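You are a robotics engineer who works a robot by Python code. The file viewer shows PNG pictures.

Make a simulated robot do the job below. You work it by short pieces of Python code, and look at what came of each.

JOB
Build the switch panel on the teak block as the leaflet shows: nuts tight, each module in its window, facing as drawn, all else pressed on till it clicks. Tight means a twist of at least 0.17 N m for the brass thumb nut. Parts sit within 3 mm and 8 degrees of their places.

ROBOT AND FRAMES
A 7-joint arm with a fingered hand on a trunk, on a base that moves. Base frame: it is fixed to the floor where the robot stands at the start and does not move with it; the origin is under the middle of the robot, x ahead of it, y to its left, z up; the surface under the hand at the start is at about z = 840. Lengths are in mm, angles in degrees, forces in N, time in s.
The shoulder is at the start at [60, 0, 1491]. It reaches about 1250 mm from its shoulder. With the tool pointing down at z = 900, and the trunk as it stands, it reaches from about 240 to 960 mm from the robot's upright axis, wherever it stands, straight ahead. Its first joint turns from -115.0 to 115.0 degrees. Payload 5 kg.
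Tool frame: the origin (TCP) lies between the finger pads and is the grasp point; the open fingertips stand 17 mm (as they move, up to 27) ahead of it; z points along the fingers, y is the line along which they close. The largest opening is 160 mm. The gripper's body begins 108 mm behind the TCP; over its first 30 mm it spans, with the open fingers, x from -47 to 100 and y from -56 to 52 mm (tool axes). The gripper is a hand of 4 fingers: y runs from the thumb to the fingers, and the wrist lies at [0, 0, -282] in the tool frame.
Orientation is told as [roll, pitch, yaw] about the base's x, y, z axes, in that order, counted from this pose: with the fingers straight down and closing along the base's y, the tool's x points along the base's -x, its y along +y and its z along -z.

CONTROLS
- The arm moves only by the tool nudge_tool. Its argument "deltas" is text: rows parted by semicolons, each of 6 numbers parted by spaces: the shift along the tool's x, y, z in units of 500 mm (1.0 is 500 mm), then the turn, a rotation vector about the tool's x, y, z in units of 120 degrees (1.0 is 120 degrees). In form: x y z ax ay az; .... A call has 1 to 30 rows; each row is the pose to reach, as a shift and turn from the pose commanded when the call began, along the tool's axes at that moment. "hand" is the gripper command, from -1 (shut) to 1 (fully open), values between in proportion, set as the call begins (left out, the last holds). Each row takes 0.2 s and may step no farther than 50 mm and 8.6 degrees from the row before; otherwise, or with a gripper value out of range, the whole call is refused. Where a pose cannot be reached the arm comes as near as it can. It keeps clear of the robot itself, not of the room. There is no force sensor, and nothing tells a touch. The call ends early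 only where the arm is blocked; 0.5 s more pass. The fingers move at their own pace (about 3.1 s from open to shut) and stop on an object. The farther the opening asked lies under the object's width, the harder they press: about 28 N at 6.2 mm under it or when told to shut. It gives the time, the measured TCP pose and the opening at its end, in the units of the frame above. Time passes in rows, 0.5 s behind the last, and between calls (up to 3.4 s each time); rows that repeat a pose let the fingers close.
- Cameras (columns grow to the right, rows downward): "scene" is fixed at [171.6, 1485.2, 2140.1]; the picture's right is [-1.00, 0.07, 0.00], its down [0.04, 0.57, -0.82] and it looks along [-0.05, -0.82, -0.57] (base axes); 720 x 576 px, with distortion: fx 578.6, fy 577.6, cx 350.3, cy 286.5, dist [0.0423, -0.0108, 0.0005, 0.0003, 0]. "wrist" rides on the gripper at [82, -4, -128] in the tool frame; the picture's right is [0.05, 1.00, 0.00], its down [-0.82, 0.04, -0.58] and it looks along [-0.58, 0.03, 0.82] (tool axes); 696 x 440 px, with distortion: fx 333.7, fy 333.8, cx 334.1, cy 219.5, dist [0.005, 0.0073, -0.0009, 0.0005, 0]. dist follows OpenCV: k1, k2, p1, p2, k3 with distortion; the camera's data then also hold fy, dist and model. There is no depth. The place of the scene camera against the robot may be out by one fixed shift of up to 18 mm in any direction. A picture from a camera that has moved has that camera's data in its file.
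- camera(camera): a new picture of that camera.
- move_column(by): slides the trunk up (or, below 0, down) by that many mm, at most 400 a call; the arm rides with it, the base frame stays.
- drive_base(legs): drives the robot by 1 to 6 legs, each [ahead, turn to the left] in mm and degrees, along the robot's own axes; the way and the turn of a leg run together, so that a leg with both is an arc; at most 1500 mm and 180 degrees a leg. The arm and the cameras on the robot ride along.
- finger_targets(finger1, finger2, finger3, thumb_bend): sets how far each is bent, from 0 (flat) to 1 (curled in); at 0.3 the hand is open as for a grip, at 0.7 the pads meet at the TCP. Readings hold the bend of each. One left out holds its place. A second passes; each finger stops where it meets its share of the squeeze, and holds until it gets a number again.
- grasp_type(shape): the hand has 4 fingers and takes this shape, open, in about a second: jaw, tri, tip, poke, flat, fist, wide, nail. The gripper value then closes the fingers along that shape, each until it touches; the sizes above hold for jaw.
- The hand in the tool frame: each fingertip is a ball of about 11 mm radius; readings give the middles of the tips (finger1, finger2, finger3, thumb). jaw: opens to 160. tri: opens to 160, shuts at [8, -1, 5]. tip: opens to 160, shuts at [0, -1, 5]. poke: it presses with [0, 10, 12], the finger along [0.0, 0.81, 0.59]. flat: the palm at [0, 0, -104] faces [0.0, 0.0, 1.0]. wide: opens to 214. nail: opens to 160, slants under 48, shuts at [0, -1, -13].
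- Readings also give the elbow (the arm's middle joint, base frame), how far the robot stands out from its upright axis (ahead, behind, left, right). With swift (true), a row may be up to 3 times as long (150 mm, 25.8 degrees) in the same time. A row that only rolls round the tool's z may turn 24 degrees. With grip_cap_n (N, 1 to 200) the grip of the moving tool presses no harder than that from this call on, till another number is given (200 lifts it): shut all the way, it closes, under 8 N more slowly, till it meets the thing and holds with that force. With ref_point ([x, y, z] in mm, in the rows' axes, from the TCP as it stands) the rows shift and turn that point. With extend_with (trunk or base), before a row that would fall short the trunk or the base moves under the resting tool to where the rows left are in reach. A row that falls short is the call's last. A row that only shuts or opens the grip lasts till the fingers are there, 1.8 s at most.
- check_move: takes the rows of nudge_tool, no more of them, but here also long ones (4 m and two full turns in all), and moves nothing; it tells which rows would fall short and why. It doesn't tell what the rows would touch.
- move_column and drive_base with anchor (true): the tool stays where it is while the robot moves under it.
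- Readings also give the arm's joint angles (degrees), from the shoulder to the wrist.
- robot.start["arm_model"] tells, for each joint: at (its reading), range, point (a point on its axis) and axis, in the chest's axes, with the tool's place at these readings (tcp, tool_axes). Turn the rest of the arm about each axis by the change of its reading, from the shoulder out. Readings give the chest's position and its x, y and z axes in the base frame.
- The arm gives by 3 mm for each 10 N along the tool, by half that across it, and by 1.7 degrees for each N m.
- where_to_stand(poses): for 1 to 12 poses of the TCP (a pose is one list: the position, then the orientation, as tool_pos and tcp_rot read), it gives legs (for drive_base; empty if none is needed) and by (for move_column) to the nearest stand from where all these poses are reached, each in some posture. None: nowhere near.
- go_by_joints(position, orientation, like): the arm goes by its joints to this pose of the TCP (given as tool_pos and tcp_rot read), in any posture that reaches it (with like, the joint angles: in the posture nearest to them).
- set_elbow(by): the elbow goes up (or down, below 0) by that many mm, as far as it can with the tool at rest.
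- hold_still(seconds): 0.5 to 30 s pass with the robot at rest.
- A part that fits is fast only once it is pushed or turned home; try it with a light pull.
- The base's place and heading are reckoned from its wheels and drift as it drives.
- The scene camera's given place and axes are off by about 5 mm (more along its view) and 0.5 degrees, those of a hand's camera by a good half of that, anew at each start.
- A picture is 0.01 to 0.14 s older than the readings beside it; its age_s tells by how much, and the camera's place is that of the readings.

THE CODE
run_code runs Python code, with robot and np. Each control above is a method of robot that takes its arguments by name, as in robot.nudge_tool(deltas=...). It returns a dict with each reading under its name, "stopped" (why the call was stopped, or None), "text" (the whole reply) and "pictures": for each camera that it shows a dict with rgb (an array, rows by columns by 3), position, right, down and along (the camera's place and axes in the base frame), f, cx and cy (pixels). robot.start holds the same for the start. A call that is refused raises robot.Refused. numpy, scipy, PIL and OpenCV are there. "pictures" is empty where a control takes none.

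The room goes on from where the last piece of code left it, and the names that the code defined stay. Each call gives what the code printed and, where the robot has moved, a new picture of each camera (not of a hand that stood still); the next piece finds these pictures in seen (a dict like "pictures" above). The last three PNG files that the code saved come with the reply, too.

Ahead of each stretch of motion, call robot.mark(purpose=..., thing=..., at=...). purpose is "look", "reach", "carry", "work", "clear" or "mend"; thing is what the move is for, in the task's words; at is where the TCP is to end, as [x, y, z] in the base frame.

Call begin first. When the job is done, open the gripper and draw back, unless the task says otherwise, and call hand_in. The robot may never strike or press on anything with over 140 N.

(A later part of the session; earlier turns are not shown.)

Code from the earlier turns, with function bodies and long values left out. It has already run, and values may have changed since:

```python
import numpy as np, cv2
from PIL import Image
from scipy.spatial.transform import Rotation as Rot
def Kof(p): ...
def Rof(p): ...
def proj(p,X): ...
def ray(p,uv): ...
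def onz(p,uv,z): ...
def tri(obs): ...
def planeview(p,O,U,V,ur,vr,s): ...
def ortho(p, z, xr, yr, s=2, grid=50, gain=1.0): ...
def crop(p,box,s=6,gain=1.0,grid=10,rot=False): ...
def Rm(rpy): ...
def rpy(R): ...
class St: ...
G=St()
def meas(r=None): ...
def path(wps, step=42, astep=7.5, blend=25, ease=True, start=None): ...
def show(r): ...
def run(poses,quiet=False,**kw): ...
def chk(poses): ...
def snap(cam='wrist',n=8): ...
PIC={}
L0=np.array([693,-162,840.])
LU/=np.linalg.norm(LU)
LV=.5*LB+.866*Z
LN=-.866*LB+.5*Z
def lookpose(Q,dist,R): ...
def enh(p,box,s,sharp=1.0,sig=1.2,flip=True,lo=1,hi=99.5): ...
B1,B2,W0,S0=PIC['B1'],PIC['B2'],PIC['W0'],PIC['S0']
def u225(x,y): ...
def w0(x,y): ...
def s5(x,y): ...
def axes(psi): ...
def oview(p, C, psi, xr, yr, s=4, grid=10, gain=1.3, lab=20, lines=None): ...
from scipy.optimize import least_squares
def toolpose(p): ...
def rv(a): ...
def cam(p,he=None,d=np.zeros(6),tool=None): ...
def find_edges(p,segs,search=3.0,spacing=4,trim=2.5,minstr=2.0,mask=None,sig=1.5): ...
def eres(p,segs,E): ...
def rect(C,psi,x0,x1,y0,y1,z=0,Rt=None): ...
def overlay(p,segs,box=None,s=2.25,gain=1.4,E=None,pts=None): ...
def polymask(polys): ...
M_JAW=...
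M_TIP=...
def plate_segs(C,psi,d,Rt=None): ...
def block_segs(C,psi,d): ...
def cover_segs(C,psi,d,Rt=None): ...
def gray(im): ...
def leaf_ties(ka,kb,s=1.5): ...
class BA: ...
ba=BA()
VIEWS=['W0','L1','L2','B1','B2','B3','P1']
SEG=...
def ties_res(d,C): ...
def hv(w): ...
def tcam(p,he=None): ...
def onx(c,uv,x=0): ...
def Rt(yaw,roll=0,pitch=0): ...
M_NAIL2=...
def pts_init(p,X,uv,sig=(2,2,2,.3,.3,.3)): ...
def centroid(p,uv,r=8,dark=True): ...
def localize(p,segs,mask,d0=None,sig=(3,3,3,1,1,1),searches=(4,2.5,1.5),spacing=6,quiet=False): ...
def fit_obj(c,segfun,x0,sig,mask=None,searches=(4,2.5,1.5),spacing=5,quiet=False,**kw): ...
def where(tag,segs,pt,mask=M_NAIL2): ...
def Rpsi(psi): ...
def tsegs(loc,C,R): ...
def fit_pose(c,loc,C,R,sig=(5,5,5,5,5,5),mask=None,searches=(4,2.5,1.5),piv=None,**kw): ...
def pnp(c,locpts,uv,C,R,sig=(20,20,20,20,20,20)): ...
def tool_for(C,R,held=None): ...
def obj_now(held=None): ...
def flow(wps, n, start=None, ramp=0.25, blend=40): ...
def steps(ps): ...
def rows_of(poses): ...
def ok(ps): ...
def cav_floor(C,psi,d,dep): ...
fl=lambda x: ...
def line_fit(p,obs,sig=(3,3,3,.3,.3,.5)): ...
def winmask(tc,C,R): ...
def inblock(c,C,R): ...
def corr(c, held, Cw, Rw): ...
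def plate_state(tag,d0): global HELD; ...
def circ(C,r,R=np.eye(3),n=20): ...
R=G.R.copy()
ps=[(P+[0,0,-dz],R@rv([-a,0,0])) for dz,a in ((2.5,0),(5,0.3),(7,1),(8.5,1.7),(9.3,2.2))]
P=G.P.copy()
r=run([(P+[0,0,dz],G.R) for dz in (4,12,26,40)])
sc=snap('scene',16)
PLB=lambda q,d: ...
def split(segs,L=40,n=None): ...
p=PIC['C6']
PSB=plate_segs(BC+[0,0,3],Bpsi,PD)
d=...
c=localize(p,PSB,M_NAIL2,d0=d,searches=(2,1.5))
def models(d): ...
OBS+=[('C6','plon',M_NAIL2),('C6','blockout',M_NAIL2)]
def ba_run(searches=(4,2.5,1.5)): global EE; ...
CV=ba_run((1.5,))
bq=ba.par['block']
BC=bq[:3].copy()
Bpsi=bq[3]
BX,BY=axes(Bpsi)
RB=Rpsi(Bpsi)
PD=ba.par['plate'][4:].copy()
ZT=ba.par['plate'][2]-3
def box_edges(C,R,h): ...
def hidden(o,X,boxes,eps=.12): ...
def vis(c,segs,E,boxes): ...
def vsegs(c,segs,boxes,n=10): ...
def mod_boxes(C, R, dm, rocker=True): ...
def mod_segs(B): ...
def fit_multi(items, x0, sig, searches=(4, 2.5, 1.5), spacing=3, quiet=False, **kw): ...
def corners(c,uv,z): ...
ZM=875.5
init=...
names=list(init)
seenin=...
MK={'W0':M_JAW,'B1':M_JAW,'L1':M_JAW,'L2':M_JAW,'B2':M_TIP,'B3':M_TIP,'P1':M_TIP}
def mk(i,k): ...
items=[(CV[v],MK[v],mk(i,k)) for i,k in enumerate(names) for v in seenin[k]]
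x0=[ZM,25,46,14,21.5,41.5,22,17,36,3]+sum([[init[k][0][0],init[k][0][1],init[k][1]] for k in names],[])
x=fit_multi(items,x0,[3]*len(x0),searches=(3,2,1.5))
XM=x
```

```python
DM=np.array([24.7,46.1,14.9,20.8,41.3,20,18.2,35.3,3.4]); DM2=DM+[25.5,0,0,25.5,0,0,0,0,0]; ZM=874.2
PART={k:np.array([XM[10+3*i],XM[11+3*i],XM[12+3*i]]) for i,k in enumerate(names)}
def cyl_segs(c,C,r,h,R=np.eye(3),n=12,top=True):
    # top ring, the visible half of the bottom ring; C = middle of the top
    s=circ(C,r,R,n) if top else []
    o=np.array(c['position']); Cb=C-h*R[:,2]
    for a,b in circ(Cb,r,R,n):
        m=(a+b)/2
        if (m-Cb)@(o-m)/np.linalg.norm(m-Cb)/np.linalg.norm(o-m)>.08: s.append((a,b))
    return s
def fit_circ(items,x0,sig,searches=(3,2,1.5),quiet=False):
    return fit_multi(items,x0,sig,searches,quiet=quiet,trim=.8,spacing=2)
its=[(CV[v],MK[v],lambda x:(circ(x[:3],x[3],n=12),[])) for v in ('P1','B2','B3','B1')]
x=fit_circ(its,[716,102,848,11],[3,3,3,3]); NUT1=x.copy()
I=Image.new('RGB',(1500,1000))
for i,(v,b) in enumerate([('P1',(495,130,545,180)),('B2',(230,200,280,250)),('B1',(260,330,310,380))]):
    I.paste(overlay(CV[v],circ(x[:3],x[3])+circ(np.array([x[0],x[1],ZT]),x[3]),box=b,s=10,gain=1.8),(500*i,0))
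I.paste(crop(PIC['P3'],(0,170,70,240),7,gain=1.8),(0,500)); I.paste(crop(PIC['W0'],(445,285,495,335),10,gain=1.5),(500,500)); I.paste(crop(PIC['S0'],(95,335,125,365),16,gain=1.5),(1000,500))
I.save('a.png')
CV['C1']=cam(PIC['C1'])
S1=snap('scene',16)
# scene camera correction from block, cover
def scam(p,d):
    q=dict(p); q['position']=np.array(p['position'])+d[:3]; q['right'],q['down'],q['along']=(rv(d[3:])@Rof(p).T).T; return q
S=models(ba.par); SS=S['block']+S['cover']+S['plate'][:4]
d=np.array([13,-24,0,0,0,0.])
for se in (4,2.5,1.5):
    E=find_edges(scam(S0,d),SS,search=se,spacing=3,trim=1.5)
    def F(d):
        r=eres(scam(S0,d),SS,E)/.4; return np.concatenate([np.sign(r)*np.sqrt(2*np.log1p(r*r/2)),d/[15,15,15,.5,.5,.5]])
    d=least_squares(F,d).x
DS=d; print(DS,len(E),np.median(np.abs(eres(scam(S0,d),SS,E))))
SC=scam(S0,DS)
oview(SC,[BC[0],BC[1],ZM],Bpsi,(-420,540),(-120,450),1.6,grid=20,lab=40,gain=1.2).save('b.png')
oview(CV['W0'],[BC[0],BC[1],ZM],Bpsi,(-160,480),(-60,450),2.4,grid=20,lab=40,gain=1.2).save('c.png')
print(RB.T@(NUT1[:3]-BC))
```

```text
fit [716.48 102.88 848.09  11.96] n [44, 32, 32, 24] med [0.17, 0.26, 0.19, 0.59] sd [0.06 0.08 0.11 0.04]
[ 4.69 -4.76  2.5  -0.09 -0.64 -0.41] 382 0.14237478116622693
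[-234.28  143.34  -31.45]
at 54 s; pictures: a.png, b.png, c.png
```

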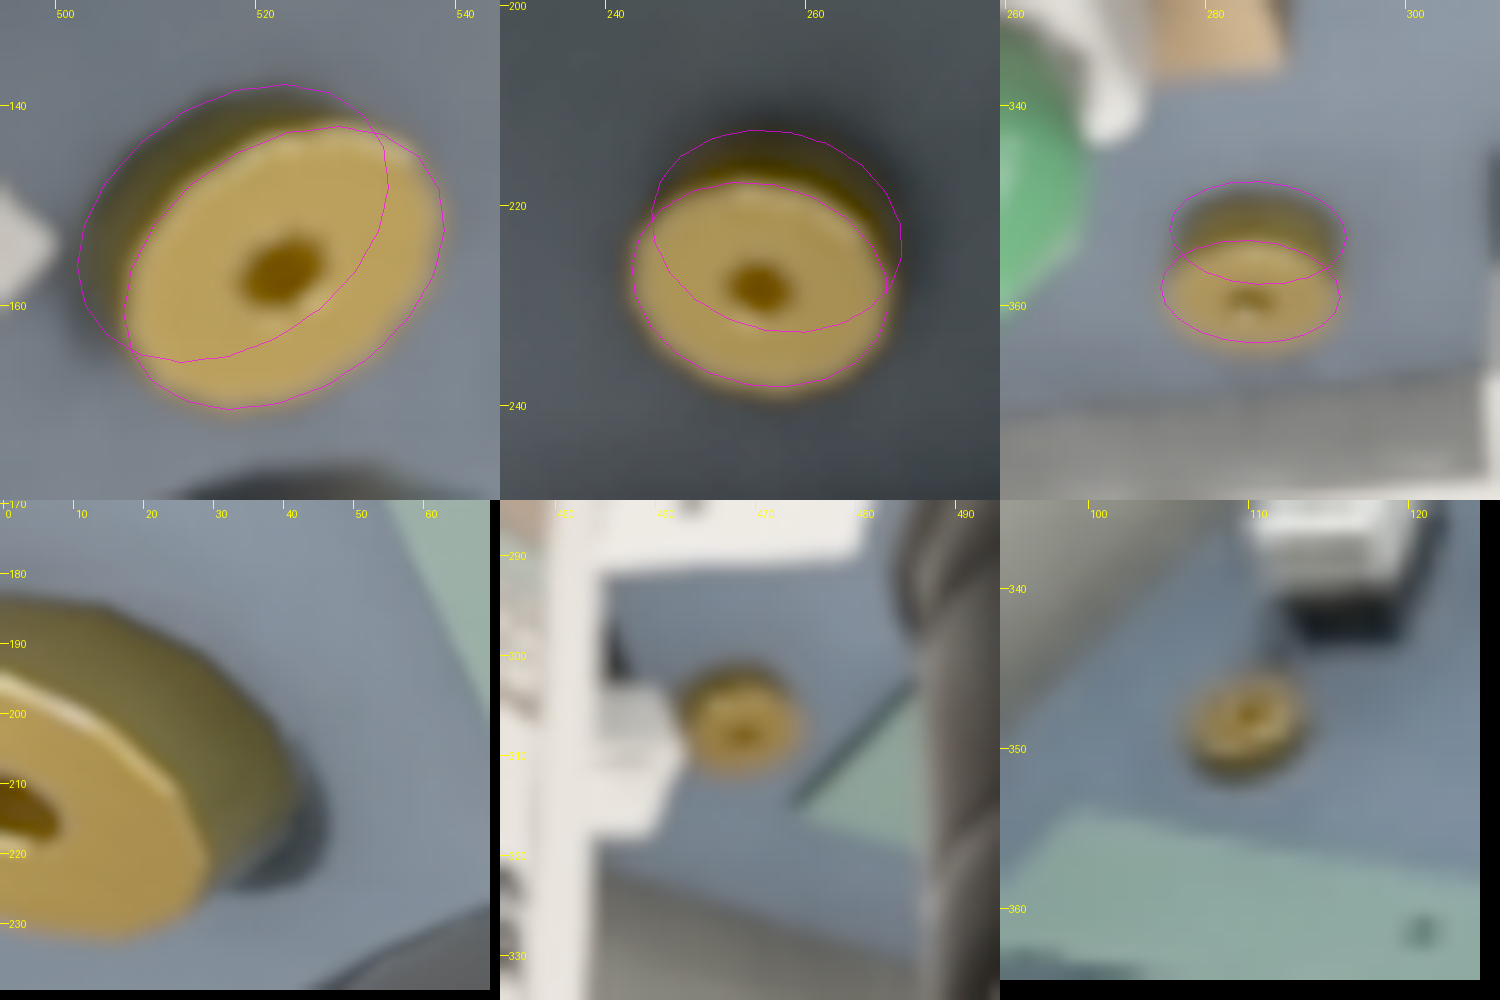

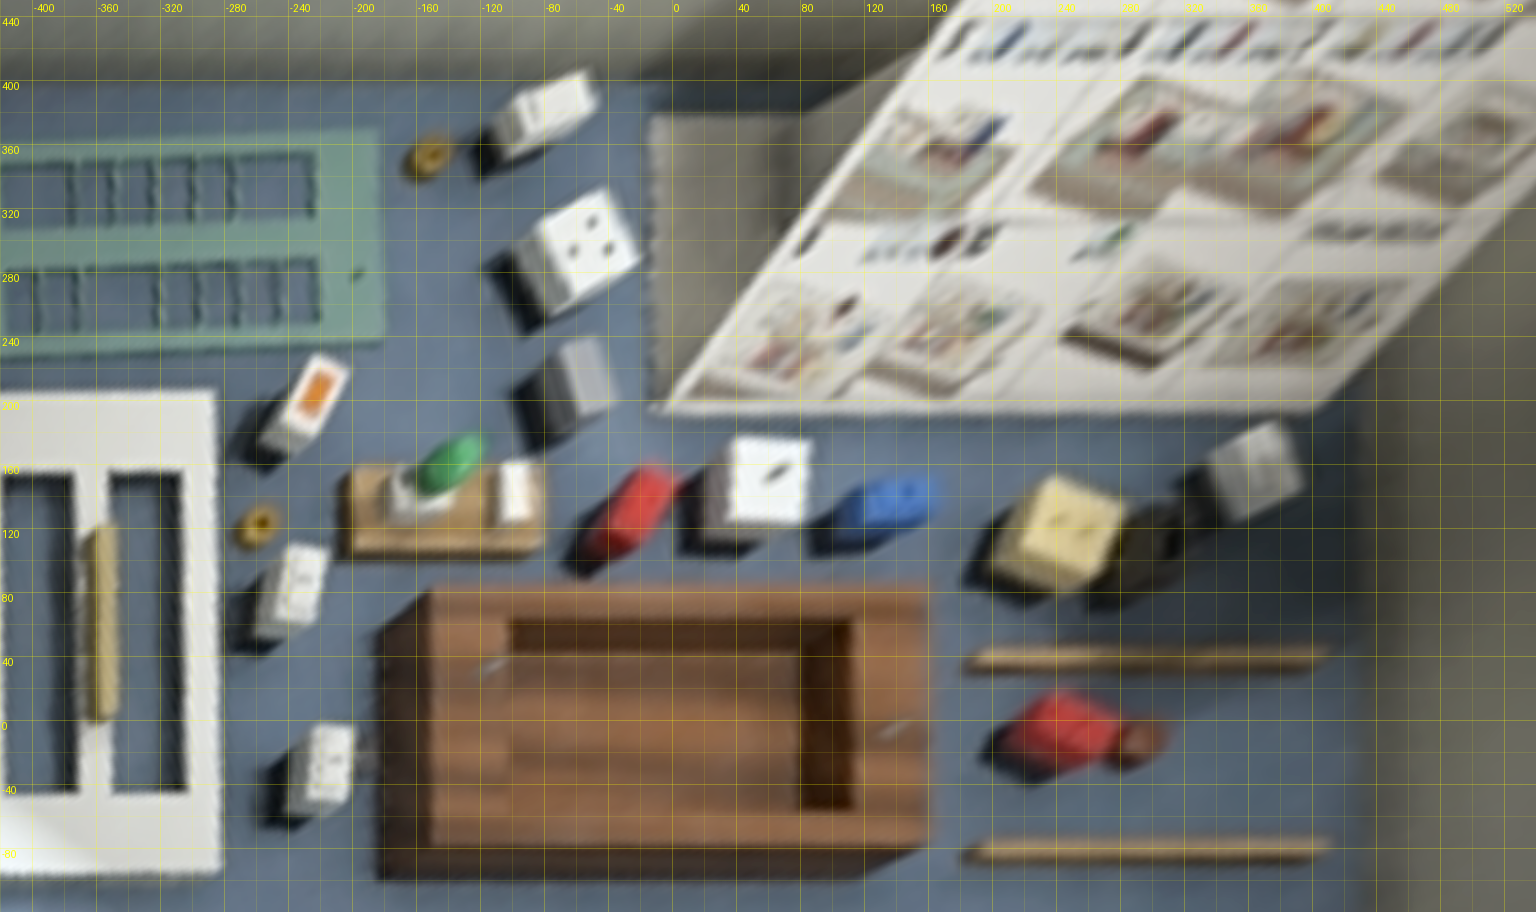

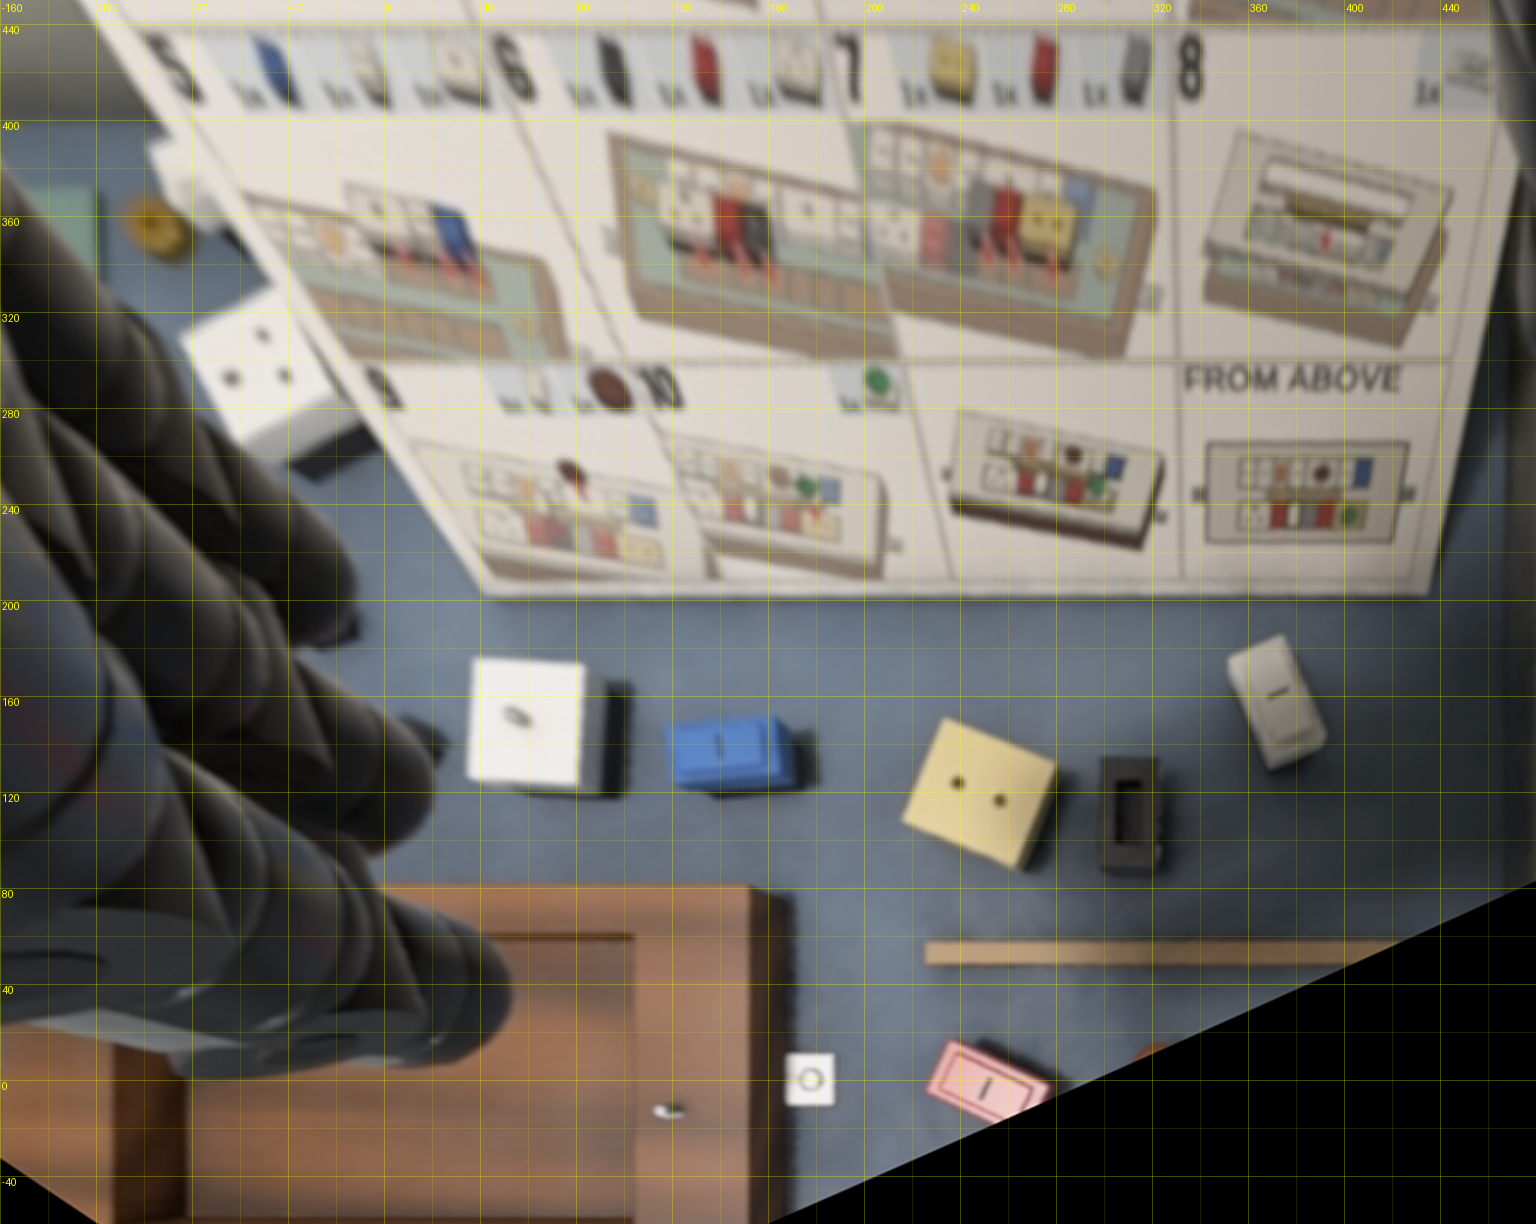

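```python
def B2W(x,y,z): return np.array([BC[0],BC[1],0])+x*BX+y*BY+[0,0,z]
def W2B(P): v=RB.T@(np.array(P)-BC); return np.array([v[0],v[1],P[2]])
def yaw_of(phi): return phi+Bpsi-180
SL=B2W(-126,25,BC[2]); SR=B2W(126,-12,BC[2]); ZP=BC[2]+3
G.yaw=-201.
def turn_wps(pts,y0,y1,tilt1=(0,0)):
    # waypoints with the yaw spread evenly along the way
    pts=[G.P]+[np.array(p,float) for p in pts]; L=np.cumsum([0]+[np.linalg.norm(b-a) for a,b in zip(pts[:-1],pts[1:])]); out=[]
    for i in range(1,len(pts)):
        ya=y0+(y1-y0)*L[i-1]/L[-1]; yb=y0+(y1-y0)*L[i]/L[-1]; k=max(int(np.ceil(abs(yb-ya)/80)),1)
        for j in range(1,k+1):
            f=(L[i-1]+(L[i]-L[i-1])*j/k)/L[-1]
            out.append((pts[i-1]+(pts[i]-pts[i-1])*j/k,Rt(ya+(yb-ya)*j/k,tilt1[0]*f,tilt1[1]*f)))
    return out
def auto(wps,vmax=46,amax=8.3,ramp=.12,blend=30,nmin=1):
    for n in range(nmin,200):
        ps=flow(wps,n,ramp=max(ramp,min(.5,1.2/n)),blend=blend); a,b=steps(ps)
        if a<=vmax and b<=amax: return ps
yaw=yaw_of(150); N1=NUT1[:3].copy(); print(yaw)
P=np.array([N1[0],N1[1],950.])
ps=auto(turn_wps([B2W(0,-5,955),P],G.yaw,yaw)); print(len(ps))
robot.mark(purpose='reach',thing='brass thumb nut',at=[float(N1[0]),float(N1[1]),857.])
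if ok(ps):
    r=run(ps); G.yaw=yaw
    r=robot.grasp_type(shape='tip'); G.last=r; print(r['fingertips'],r['joint angles'])
    PIC['N0']=snap('wrist',12)
    r=run([(P+[0,0,-dz],G.R) for dz in (1,2,3,5,7,10,13,17,21,25,28,30)],hand=hv(35),grip_cap_n=6); print(r['fingertips'])
    PIC['N1']=snap('wrist',16)
    Image.fromarray(PIC['N0']['rgb']).resize((1566,990),Image.BICUBIC).save('a.png')
    crop(PIC['N1'],(0,0,696,440),2.25,gain=1.6,grid=20).save('b.png')
```

```text
-51.03255629678998
20
t=58.1 pos [715.8, 103.2, 949.7] rot [-0.1, -0.1, -51.2] w 27.5 err [-0.7  0.3 -0.3] aerr [-0.1  0.  -0.2] stopped None
[[29.1, 124.9, -14.3], [0.3, 89.4, 6.8], [-29.9, 125.4, -15.2], [-0.2, -89.1, 5.2]] [-17.2, 42.4, -10.9, 103.3, 12.4, 35.5, -40.3]
t=61.9 pos [716.6, 103.0, 920.0] rot [-0.1, -0.1, -50.8] w 36.1 err [0.1 0.1 0. ] aerr [-0.1  0.   0.2] stopped None
[[30.6, 122.4, -11.7], [0.3, 25.4, 6.6], [-29.7, 123.6, -15.3], [0.1, -31.7, 4.1]]
at 62 s; pictures: scene, wrist, a.png, b.png
```

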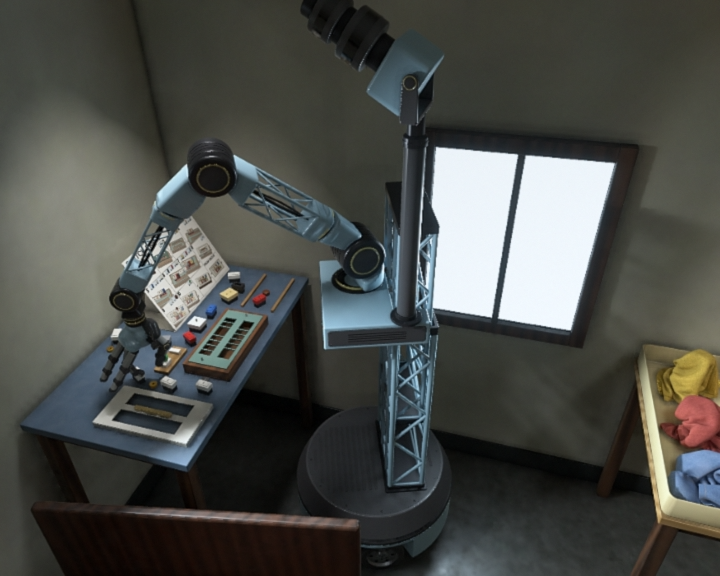

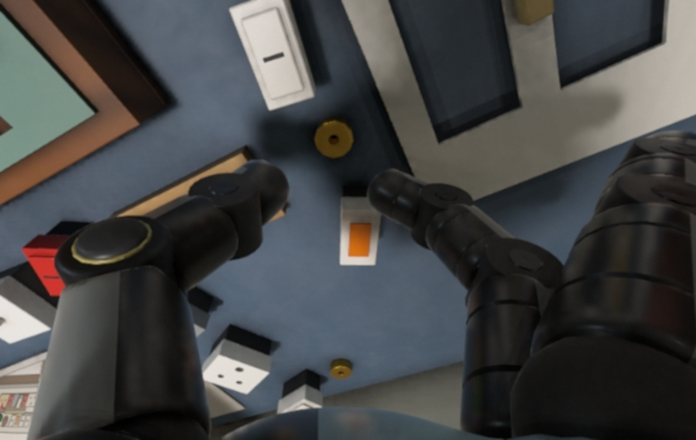

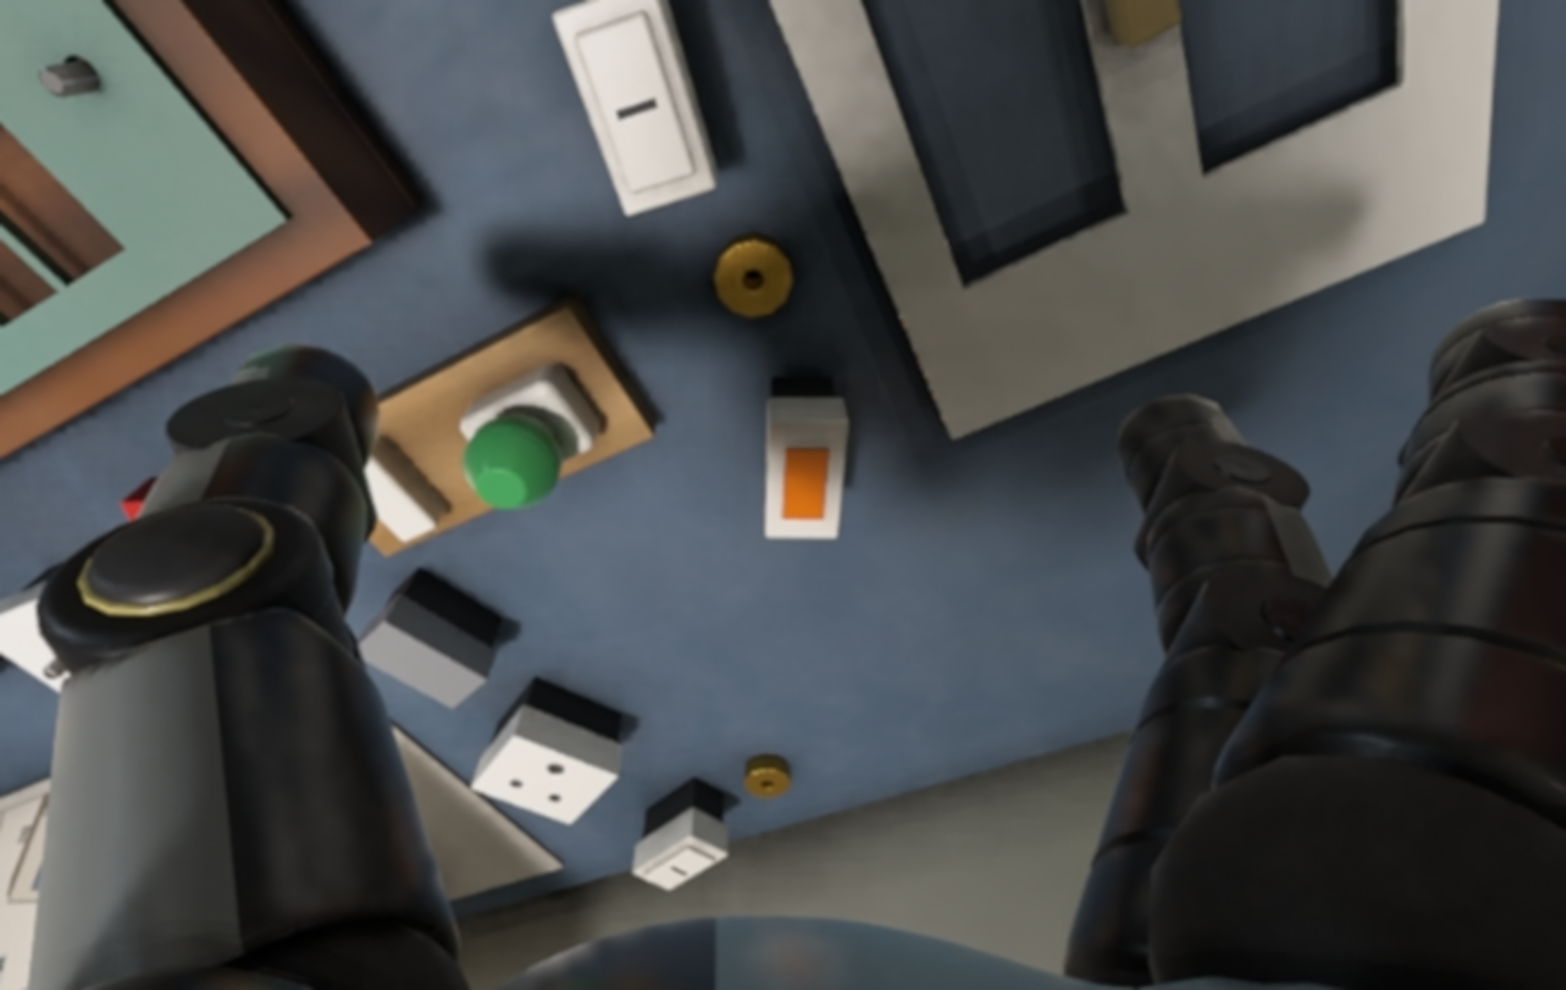

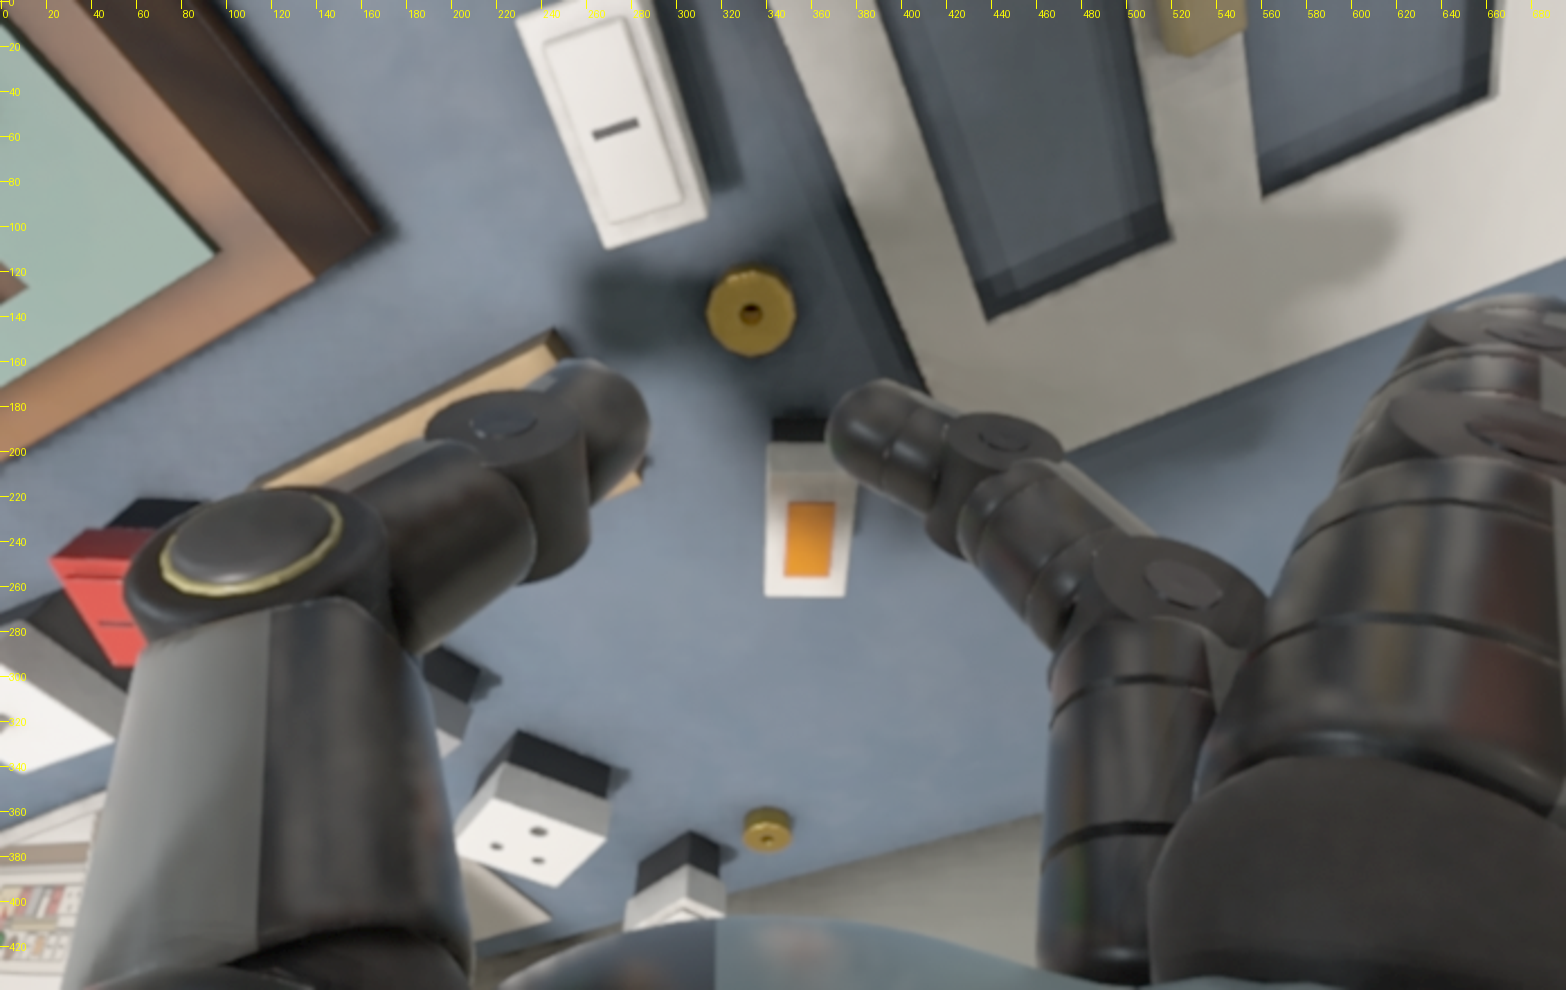

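```python
tc=tcam(PIC['N1'])
print('f2 tip',onx(tc,[(390,191)]),'DIP',onx(tc,[(446,195)],11.5),'PIP',onx(tc,[(525,258)],13.5))
print('th tip',onx(tc,[(260,187)]),'DIP',onx(tc,[(223,187)],14),'PIP',onx(tc,[(111,244)],17))
tc=tcam(PIC['N0'])
print('open f2 tip',onx(tc,[(521,199)]),'DIP',onx(tc,[(553,207)],11.5)); print('open th DIP',onx(tc,[(114,183)],14),'PIP',onx(tc,[(78,250)],17))
M_T35=polymask([[(20,440),(50,250),(110,210),(185,185),(235,158),(275,155),(293,185),(265,235),(262,252),(185,295),(214,425),(320,402),(470,425),(470,440)],[(696,125),(635,130),(595,185),(560,255),(520,232),(475,200),(465,180),(420,175),(385,162),(362,185),(375,212),(405,232),(410,245),(460,295),(455,440),(696,440)]])
def world_items(excl=()):
    it=[]
    for k,v in PART.items():
        if k in excl: continue
        B=part_boxes(k); it.append((k,mod_segs(B),B))
    return it
DOUBLE={'reg','yellow','pin3'}; ROCK={'w1','w2','w3','w4','blue','red1','red2'}
def dims(k): return DM2 if k in DOUBLE else DM
def part_boxes(k,C=None,R=None):
    if C is None: v=PART[k]; C=np.array([v[0],v[1],v[3] if len(v)>3 else ZM]); R=Rpsi(v[2])
    return mod_boxes(C,R,dims(k),k in ROCK)
COV=ba.par['cover'].copy()
def static_segs():
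    return split(block_segs(BC,Bpsi,bq[4:])[:4],n=4)+plate_segs(PLON,Bpsi,PD)[:4]+split(cover_segs(COV[:3],COV[3],COV[4:]),n=2)
PLON=BC+ba.par['plon'][0]*BX+ba.par['plon'][1]*BY+[0,0,3]
for v,m in (('N0',M_TIP),('N1',M_T35)):
    CV[v]=localize(PIC[v],static_segs()+box_edges(*part_boxes('w2')[0])[1:8:2]+box_edges(*part_boxes('orange')[0])[1:8:2],m,sig=(1,1,1,.12,.12,.12)); MK[v]=m
x=fit_circ([(CV['N1'],M_T35,lambda x:(circ(x[:3],x[3],n=12),[])),(CV['N0'],M_TIP,lambda x:(circ(x[:3],x[3],n=12),[]))],NUT1,[3,3,.3,.3]); N1=x[:3]
Pt,Rtool=CV['N1']['T']; print('nut in tool',Rtool.T@(N1-Pt),'true-cmd',Pt-G.P)
print('lamp top',tri([(CV['N0'],u225(501,488)),(CV['B2'],u225(477,385)),(CV['P1'],u225(1408,87))]))
print('lamp globe',tri([(CV['N0'],u225(513,461)),(CV['B2'],u225(488,366)),(CV['P1'],u225(1368,89)),(CV['B1'],u225(576,780))]))
print('nut2',onz(CV['N0'],u225(767,783),ZT+8),W2B(onz(CV['N1'],u225(767,838),ZT+8)))
new={'grey':corners(CV['N0'],[u225(388,622),u225(486,675),u225(451,707),u225(357,652)],ZM),
'pin3':corners(CV['N0'],[u225(519,735),u225(617,778),u225(570,824),u225(473,789)],ZM),
'w3':corners(CV['N0'],[u225(692,836),u225(728,855),u225(668,890),u225(634,873)],ZM)}
for k,v in new.items(): print(k,v,W2B(v[0]))
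for k,v in new.items(): PART[k]=np.array([v[0][0],v[0][1],v[1]+(90 if k in DOUBLE else 0)])
def setp(k,x,y,ang):   # ang: block-frame direction of the 46 mm side
    w=B2W(x,y,0); PART[k]=np.array([w[0],w[1],ang+Bpsi-90])
setp('reg',59,150,-2); setp('yellow',248,120,67); setp('black',310,111,90); setp('w4',370,160,112); setp('red2',250,-4,-23)
def refit(k,views,sig=(3,3,5),**kw):
    f=lambda x:(lambda B:(mod_segs(B),B))(part_boxes(k,np.array([x[0],x[1],ZM]),Rpsi(x[2])))
    print(k,end=' '); PART[k]=fit_multi([(CV[v],MK[v],f) for v in views],PART[k][:3],sig,searches=(3,2,1.5),**kw)
for k,vs in dict(grey=['N0'],pin3=['N0','N1'],w3=['N0'],reg=['B1','W0'],yellow=['W0'],black=['W0'],w4=['W0'],red2=['W0']).items(): refit(k,vs); print('   ',W2B([*PART[k][:2],0]),PART[k][2]-Bpsi+90)
overlay(CV['N0'],sum([vsegs(CV['N0'],s,b) for k,s,b in world_items()],[])+static_segs()).save('a.png')
overlay(CV['W0'],sum([vsegs(CV['W0'],s,b) for k,s,b in world_items()],[]),box=(220,0,520,230),s=5).save('b.png')
```

```text
f2 tip [[ 0.   27.96  9.55]] DIP [[ 11.5   45.77 -11.78]] PIP [[ 13.5   58.32 -51.03]]
th tip [[  0.   -32.57   7.58]] DIP [[ 14.   -40.73 -17.96]] PIP [[ 17.   -60.03 -56.37]]
open f2 tip [[ 0.   89.85  7.67]] DIP [[ 11.5   86.33 -17.35]]
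open th DIP [[ 14.   -79.82 -18.87]] PIP [[ 17.   -66.85 -59.29]]
localize d [ 0.07 -0.06  1.2  -0.17  0.57  0.01] n 323 med 0.24 sd [0.08 0.09 0.08 0.05 0.05 0.01]
localize d [-0.43 -0.51  1.07 -0.04  0.47 -0.04] n 299 med 0.23 sd [0.06 0.06 0.06 0.05 0.04 0.02]
fit [716.75 102.71 848.09  12.24] n [60, 48] med [0.25, 0.23] sd [0.08 0.09 0.3  0.03]
nut in tool [-1.12  1.39 73.03] true-cmd [-0.82 -0.02  1.14]
lamp top (array([692.25,  20.44, 897.9 ]), [array([-1. , -0.7]), array([-1.5, -1.2]), array([-0.9,  2.7])])
lamp globe (array([692.08,  21.33, 884.92]), [array([-0.4, -0.3]), array([-0., -0.]), array([-0.4,  0.4]), array([-0.2,  0.1])])
nut2 [898.3  -85.78 847.39] [-123.86  380.08  847.39]
grey (array([718.67, -93.2 , 874.2 ]), np.float64(-3.143632140750339), np.float64(42.96274040030848), np.float64(25.04913993974471)) [-52.05 215.76 874.2 ]
pin3 (array([ 797.56, -125.35,  874.2 ]), np.float64(6.385251386082127), np.float64(49.01995141426307), np.float64(46.490121168525604)) [-50.35 300.93 874.2 ]
w3 (array([ 885.37, -136.56,  874.2 ]), np.float64(-90.61870232845244), np.float64(46.39367537119371), np.float64(23.489810517723754)) [-71.4  386.91 874.2 ]
grey fit [718.02 -94.02  -2.8 ] n [83] med [0.22] sd [0.1  0.08 0.33]
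    [-51.04 215.44   0.  ] 108.22825456551158
pin3 fit [ 795.78 -124.14   96.91] n [111, 116] med [0.48, 0.41] sd [0.06 0.08 0.17]
    [-50.84 298.84   0.  ] 207.9431890973499
w3 fit [ 884.35 -136.16  -90.82] n [87] med [0.22] sd [0.09 0.15 0.37]
    [-71.41 385.82   0.  ] 20.21206972712102
reg fit [ 617.05 -173.18 -114.18] n [123, 74] med [0.12, 0.24] sd [0.05 0.04 0.14]
    [ 59.07 149.62   0.  ] -3.1451677939242018
yellow fit [ 521.88 -338.95  -43.24] n [68] med [0.31] sd [0.11 0.11 0.35]
    [247.96 120.28   0.  ] 67.792177404366
black fit [ 491.55 -393.98  -21.48] n [57] med [0.47] sd [0.15 0.12 0.49]
    [310.21 111.72   0.  ] 89.54933842532341
w4 fit [ 514.44 -469.28    2.59] n [81] med [0.33] sd [0.13 0.1  0.45]
    [372.28 160.11   0.  ] 113.61958803482531
red2 fit [ 403.65 -296.99 -136.11] n [56] med [0.25] sd [0.13 0.12 0.39]
    [251.22  -5.13   0.  ] -25.082144793691185
at 62 s; pictures: a.png, b.png
```

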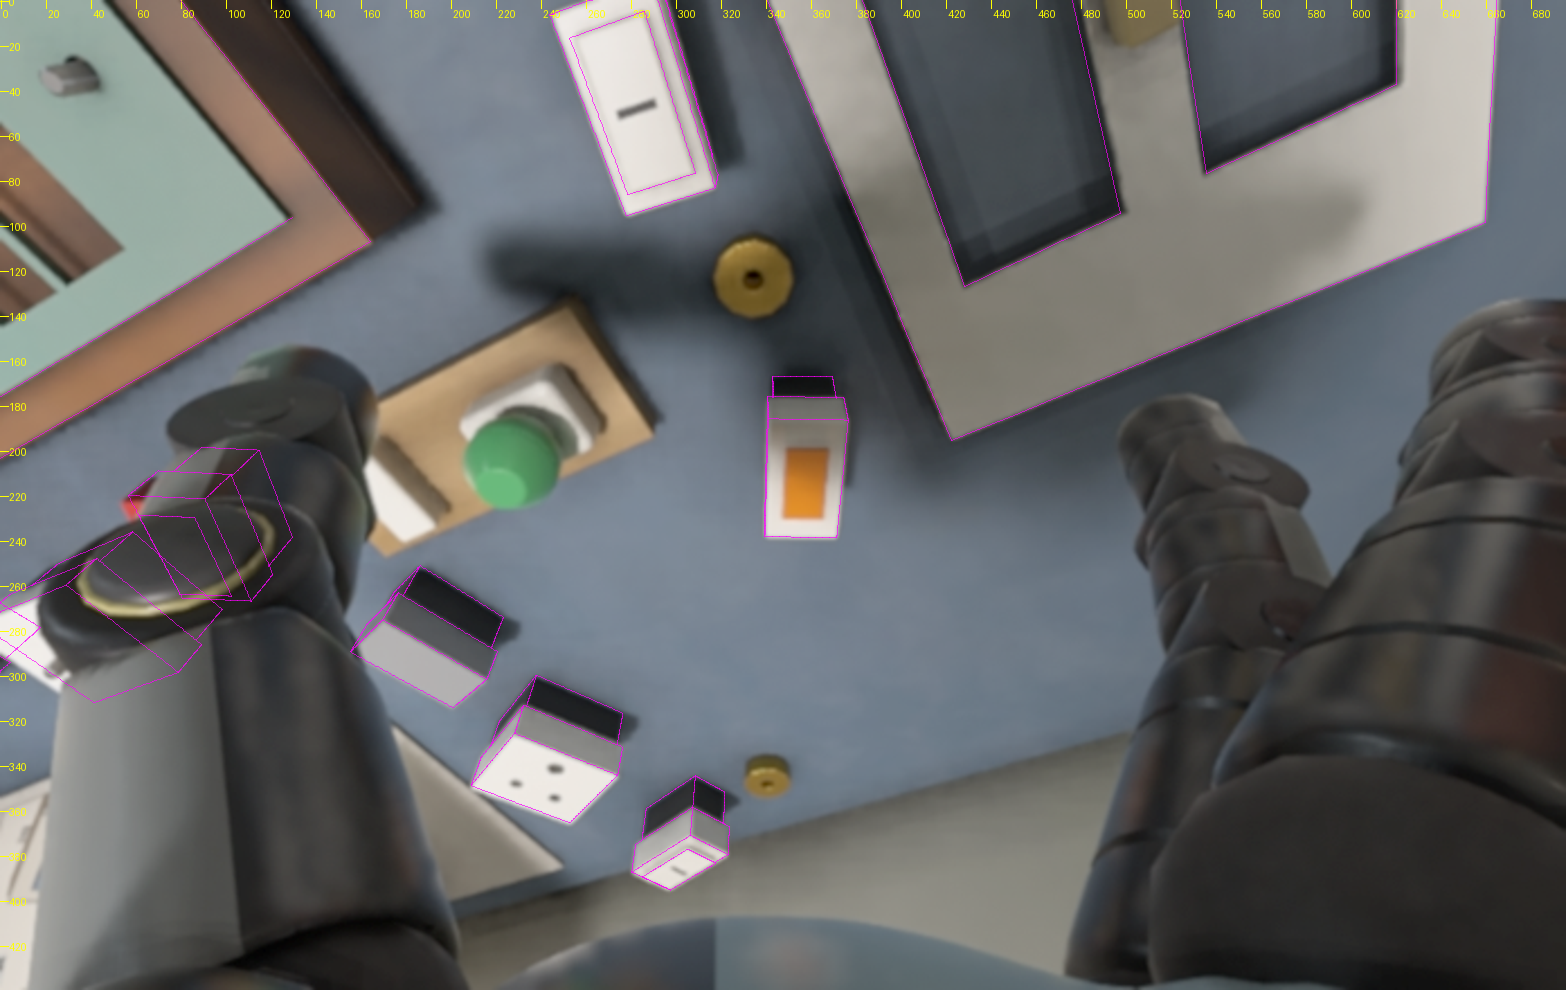

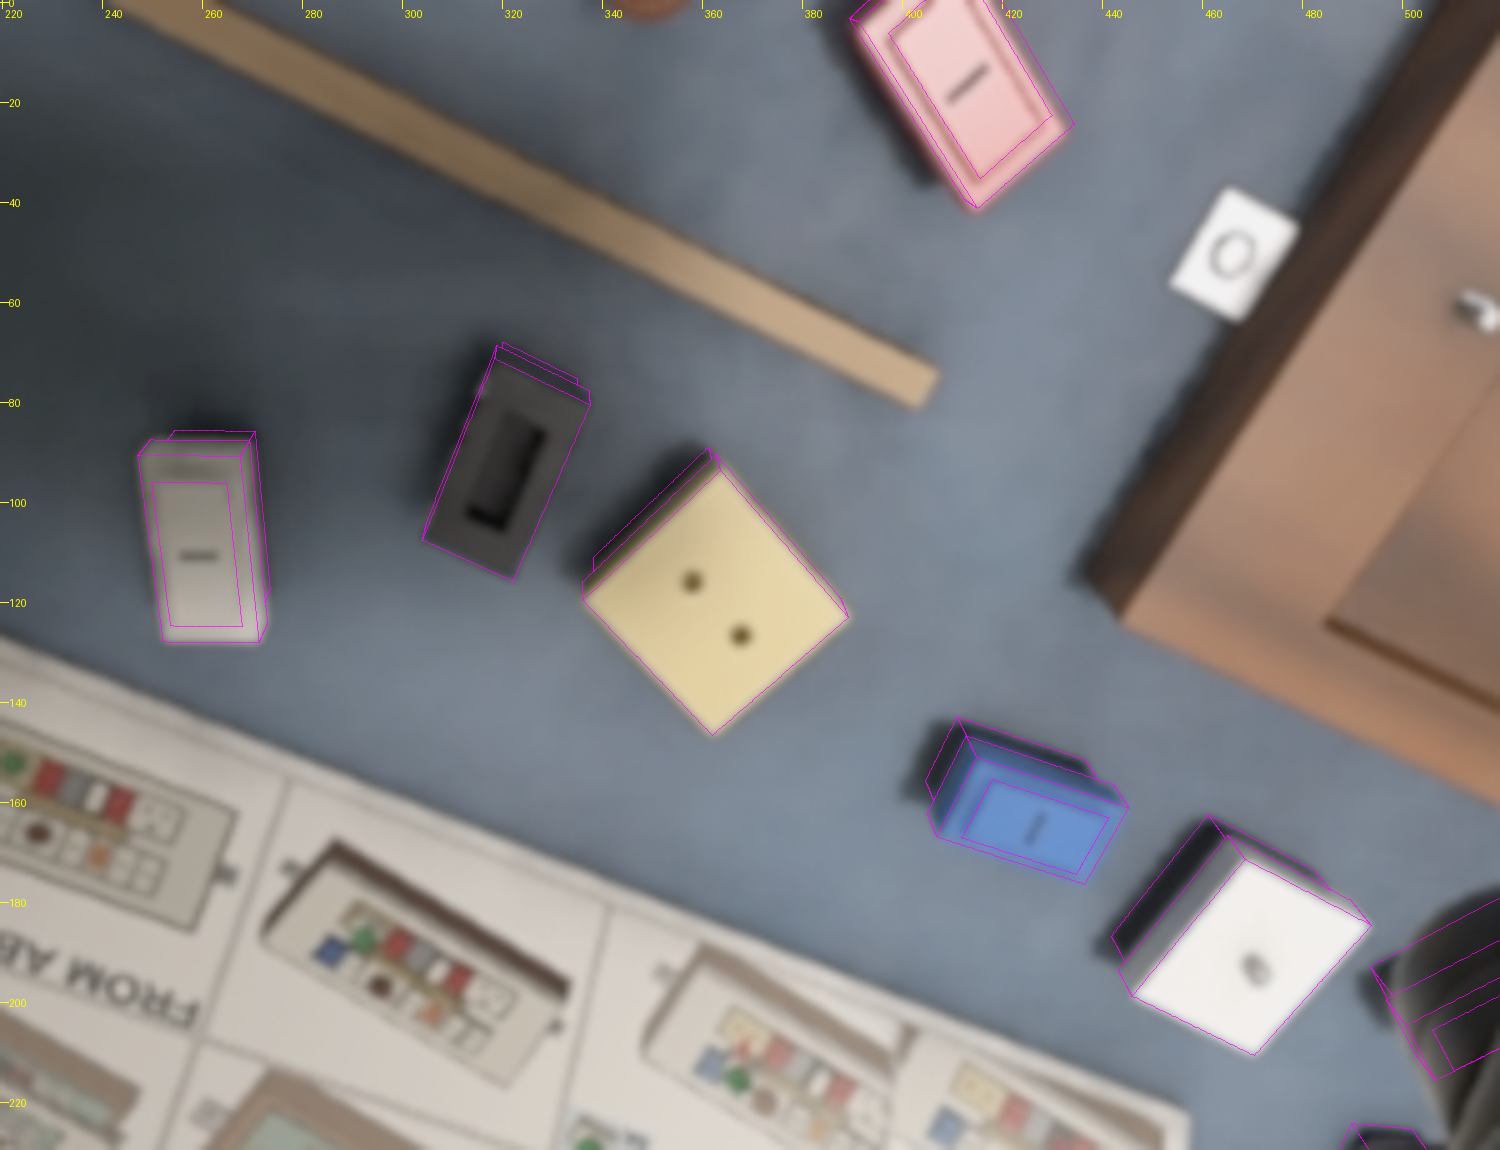

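```python
for v in ('N0','N1'):
    VIEWS.append(v); ba.add(v,np.zeros(6),[.8,.8,.8,.12,.12,.12]); ba.par[v]=CV[v]['d'].copy()
    OBS+=[(v,'blockout',MK[v]),(v,'plon',MK[v]),(v,'cover',MK[v])]
def hand_pts(w,drop=0,idle=True):
    # spheres (centre, radius) in the tool frame for the tip shape at opening w
    h=w/2; f=(w-36)/124
    caps=[((0,h+10,7.5),(0,46+40*f,-13-5*f),11,'f2'),((0,46+40*f,-13-5*f),(0,58+8*f,-52-5*f),13.5,'f2'),((0,58+8*f,-52-5*f),(0,40,-108),15,'f2'),
          ((0,-h-14,5.5),(0,-41-39*f,-18),13,'th'),((0,-41-39*f,-18),(0,-60-7*f,-57),16,'th'),((0,-60-7*f,-57),(0,-38,-115),18,'th')]
    if idle:
        for x in(-30,30): caps+=[((x,124-1.4*drop,-13+drop),(x,105-drop,-34+drop*.7),12,'idle'),((x,105-drop,-34+drop*.7),(x,40,-108),14,'idle')]
    caps+=[((-25,-30,-135),(-25,28,-135),27,'palm'),((25,-30,-135),(25,28,-135),27,'palm'),((82,-4,-140),(60,-4,-165),22,'cam'),((0,0,-180),(0,0,-290),52,'wrist')]
    P=[];r=[];n=[]
    for a,b,rad,nm in caps:
        k=int(np.linalg.norm(np.subtract(b,a))/5)+2
        P+=list(np.linspace(a,b,k)); r+=[rad]*k; n+=[nm]*k
    return np.array(P),np.array(r),n
def bbox(x0,x1,y0,y1,z0,z1): return (B2W((x0+x1)/2,(y0+y1)/2,(z0+z1)/2),RB,((x1-x0)/2,(y1-y0)/2,(z1-z0)/2))
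FIX={'table':[bbox(-520,470,-100,420,ZT-30,ZT)],'block':[bbox(-154.5,154.5,-81,81,ZT,BC[2]),bbox(-142,142,-68,68,BC[2],BC[2]+3)],
'leaflet':[(L0+212*LU+148*LV,np.c_[LU,LV,LN],(213,150,3)),bbox(15,400,200,395,ZT,ZT+3),bbox(85,330,300,395,ZT,ZT+170)],
'wall':[bbox(-900,600,425,500,0,2500)],'wallR':[bbox(472,600,-600,500,0,2500)],
'cover':[(COV[:3]-[0,0,8],Rpsi(COV[3]),(153,78,8)),(COV[:3]+[0,0,6],Rpsi(COV[3]),(61,6,6))],
'board':[bbox(-187,-63,111,165,ZT,ZT+10)],'lamp':[bbox(-168,-132,126,156,ZT,ZT+26),bbox(-163,-136,136,164,ZT,899)],'fuse':[bbox(-102,-84,126,162,ZT,870)],
'battens':[bbox(205,430,45,58,ZT,ZT+10),bbox(205,430,-62,-50,ZT,ZT+10)],'knob':[bbox(298,326,-12,16,ZT,ZT+15)]}
def obstacles(excl=()):
    o={k:v for k,v in FIX.items() if k not in excl}
    o.update({k:part_boxes(k) for k in PART if k not in excl}); return o
def clear(P,R,w,drop=0,excl=(),obs=None,n=4,extra=None):
    p,r,nm=hand_pts(w,drop)
    if extra is not None: p=np.r_[p,extra[0]]; r=np.r_[r,extra[1]]; nm=nm+['held']*len(extra[1])
    X=P+p@R.T; out=[]
    for k,bs in (obs or obstacles(excl)).items():
        best=(1e9,'')
        for C,Rb,h in bs:
            q=np.abs((X-C)@Rb)-np.array(h); d=np.linalg.norm(np.clip(q,0,None),axis=1)+np.minimum(q.max(1),0)-r
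            i=d.argmin(); best=min(best,(d[i],nm[i]))
        out.append((round(float(best[0]),1),k,best[1]))
    return sorted(out)[:n]
print(W2B([692.08,21.33,885]))
Pg=G.P+G.R@np.array([-1.1,1.4+1.0,0]); Pg[2]=859.3
print(clear(Pg,G.R,35,3,n=6))
```

```text
[-149.4   149.84  885.  ]
[(-4.4, 'cover', 'f2'), (1.4, 'table', 'f2'), (8.8, 'board', 'th'), (9.1, 'w2', 'th'), (15.9, 'lamp', 'th'), (21.6, 'orange', 'f2')]
at 62 s; pictures: none, as the robot has not moved
```

```python
FIX['lamp']=[bbox(-168,-132,126,156,ZT,ZT+26),bbox(-162,-137,137,163,ZT,899)]
ob=obstacles(('table',))
for phi in list(range(125,185,5))+list(range(-50,30,8)):
    R=Rt(yaw_of(phi)); best=None
    for off in (-1,0,1):
        P=np.array([N1[0],N1[1],859.3])+R@[0,1+off,0]
        c_=clear(P,R,30,2,obs=ob,n=3)
        if best is None or c_[0][0]>best[1][0][0]: best=(off,c_)
    print(phi,best)
```

```text
125 (1, [(-7.2, 'w2', 'th'), (3.6, 'orange', 'f2'), (3.9, 'cover', 'idle')])
130 (1, [(-4.4, 'w2', 'th'), (2.8, 'cover', 'idle'), (7.5, 'orange', 'f2')])
135 (1, [(-1.4, 'w2', 'th'), (1.5, 'cover', 'f2'), (11.4, 'orange', 'f2')])
140 (-1, [(1.0, 'cover', 'f2'), (1.8, 'w2', 'th'), (12.1, 'board', 'th')])
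145 (-1, [(-0.6, 'cover', 'f2'), (5.1, 'w2', 'th'), (10.6, 'board', 'th')])
150 (-1, [(-1.8, 'cover', 'f2'), (8.5, 'w2', 'th'), (9.3, 'board', 'th')])
155 (-1, [(-2.8, 'cover', 'f2'), (8.1, 'board', 'th'), (11.8, 'w2', 'th')])
160 (-1, [(-3.5, 'cover', 'f2'), (7.2, 'board', 'th'), (9.3, 'lamp', 'th')])
165 (-1, [(-4.2, 'cover', 'f2'), (6.2, 'lamp', 'th'), (6.4, 'board', 'th')])
170 (-1, [(-4.7, 'cover', 'f2'), (4.1, 'lamp', 'th'), (5.9, 'board', 'th')])
175 (1, [(-6.7, 'cover', 'f2'), (4.7, 'lamp', 'th'), (7.4, 'board', 'th')])
180 (1, [(-7.8, 'cover', 'idle'), (4.6, 'lamp', 'th'), (7.3, 'board', 'th')])
-50 (-1, [(-21.2, 'block', 'idle'), (-2.4, 'w2', 'f2'), (3.9, 'cover', 'th')])
-42 (-1, [(-8.1, 'block', 'idle'), (0.9, 'cover', 'th'), (3.4, 'w2', 'f2')])
-34 (-1, [(-16.0, 'block', 'idle'), (-1.7, 'cover', 'th'), (6.6, 'lamp', 'idle')])
-26 (-1, [(-21.2, 'block', 'idle'), (-5.5, 'lamp', 'idle'), (-3.9, 'cover', 'th')])
-18 (-1, [(-15.3, 'block', 'idle'), (-10.0, 'lamp', 'idle'), (-5.4, 'cover', 'th')])
-10 (1, [(-9.3, 'lamp', 'idle'), (-6.3, 'fuse', 'idle'), (-4.6, 'cover', 'th')])
-2 (1, [(-6.4, 'lamp', 'idle'), (-5.0, 'cover', 'th'), (-1.1, 'fuse', 'idle')])
6 (1, [(-5.4, 'fuse', 'idle'), (-4.9, 'cover', 'th'), (-0.5, 'lamp', 'idle')])
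14 (1, [(-9.0, 'lamp', 'idle'), (-6.6, 'fuse', 'idle'), (-4.3, 'cover', 'th')])
22 (1, [(-9.0, 'lamp', 'idle'), (-5.2, 'fuse', 'idle'), (-3.1, 'cover', 'th')])
at 62 s; pictures: none, as the robot has not moved
```

```python
G.yaw=yaw_of(143); R=Rt(G.yaw)
Pt,Rtool=CV['N1']['T']; off=Pt-G.P; off[2]=0
Pg=np.array([N1[0],N1[1],859.5])-off+R@[0,0.4,0]
r=run(flow([(Pg+[0,0,35],R),(Pg+[0,0,14],R)],6,ramp=.3),hand=hv(29.5)); print(r['fingertips'])
p=PIC['N2']=snap('wrist',12); tc=tcam(p)
def ring_in_tool(p,C0,r=12.2,Rn=np.eye(3),mask=None,sig=(3,3,1),searches=(5,3,1.5),hole=3.1):
    tc=tcam(p); f=lambda x:(circ(x,r,Rn,12)+(circ(x,hole,Rn,6) if hole else []),[])
    return fit_circ([(tc,mask,f)],C0,sig,searches),tc
x,tc=ring_in_tool(p,[0,-.4,26.5])
overlay(tc,circ(x,12.2)+circ(x,3.1),box=(180,60,500,300),s=4.8,gain=1.8).save('a.png')
```

```text
t=63.5 pos [716.4, 105.0, 873.6] rot [0.0, -0.3, -58.1] w 31.1 err [-1.5  2.1  0.1] aerr [-0.3 -0.2 -0.1] stopped None
[[29.9, 120.9, -11.7], [0.0, 24.9, 6.0], [-30.0, 125.5, -15.4], [-0.5, -27.4, 3.8]]
fit [-0.31 -0.41 25.19] n [82] med [0.32] sd [0.19 0.04 0.37]
at 63 s; pictures: scene, wrist, a.png
```

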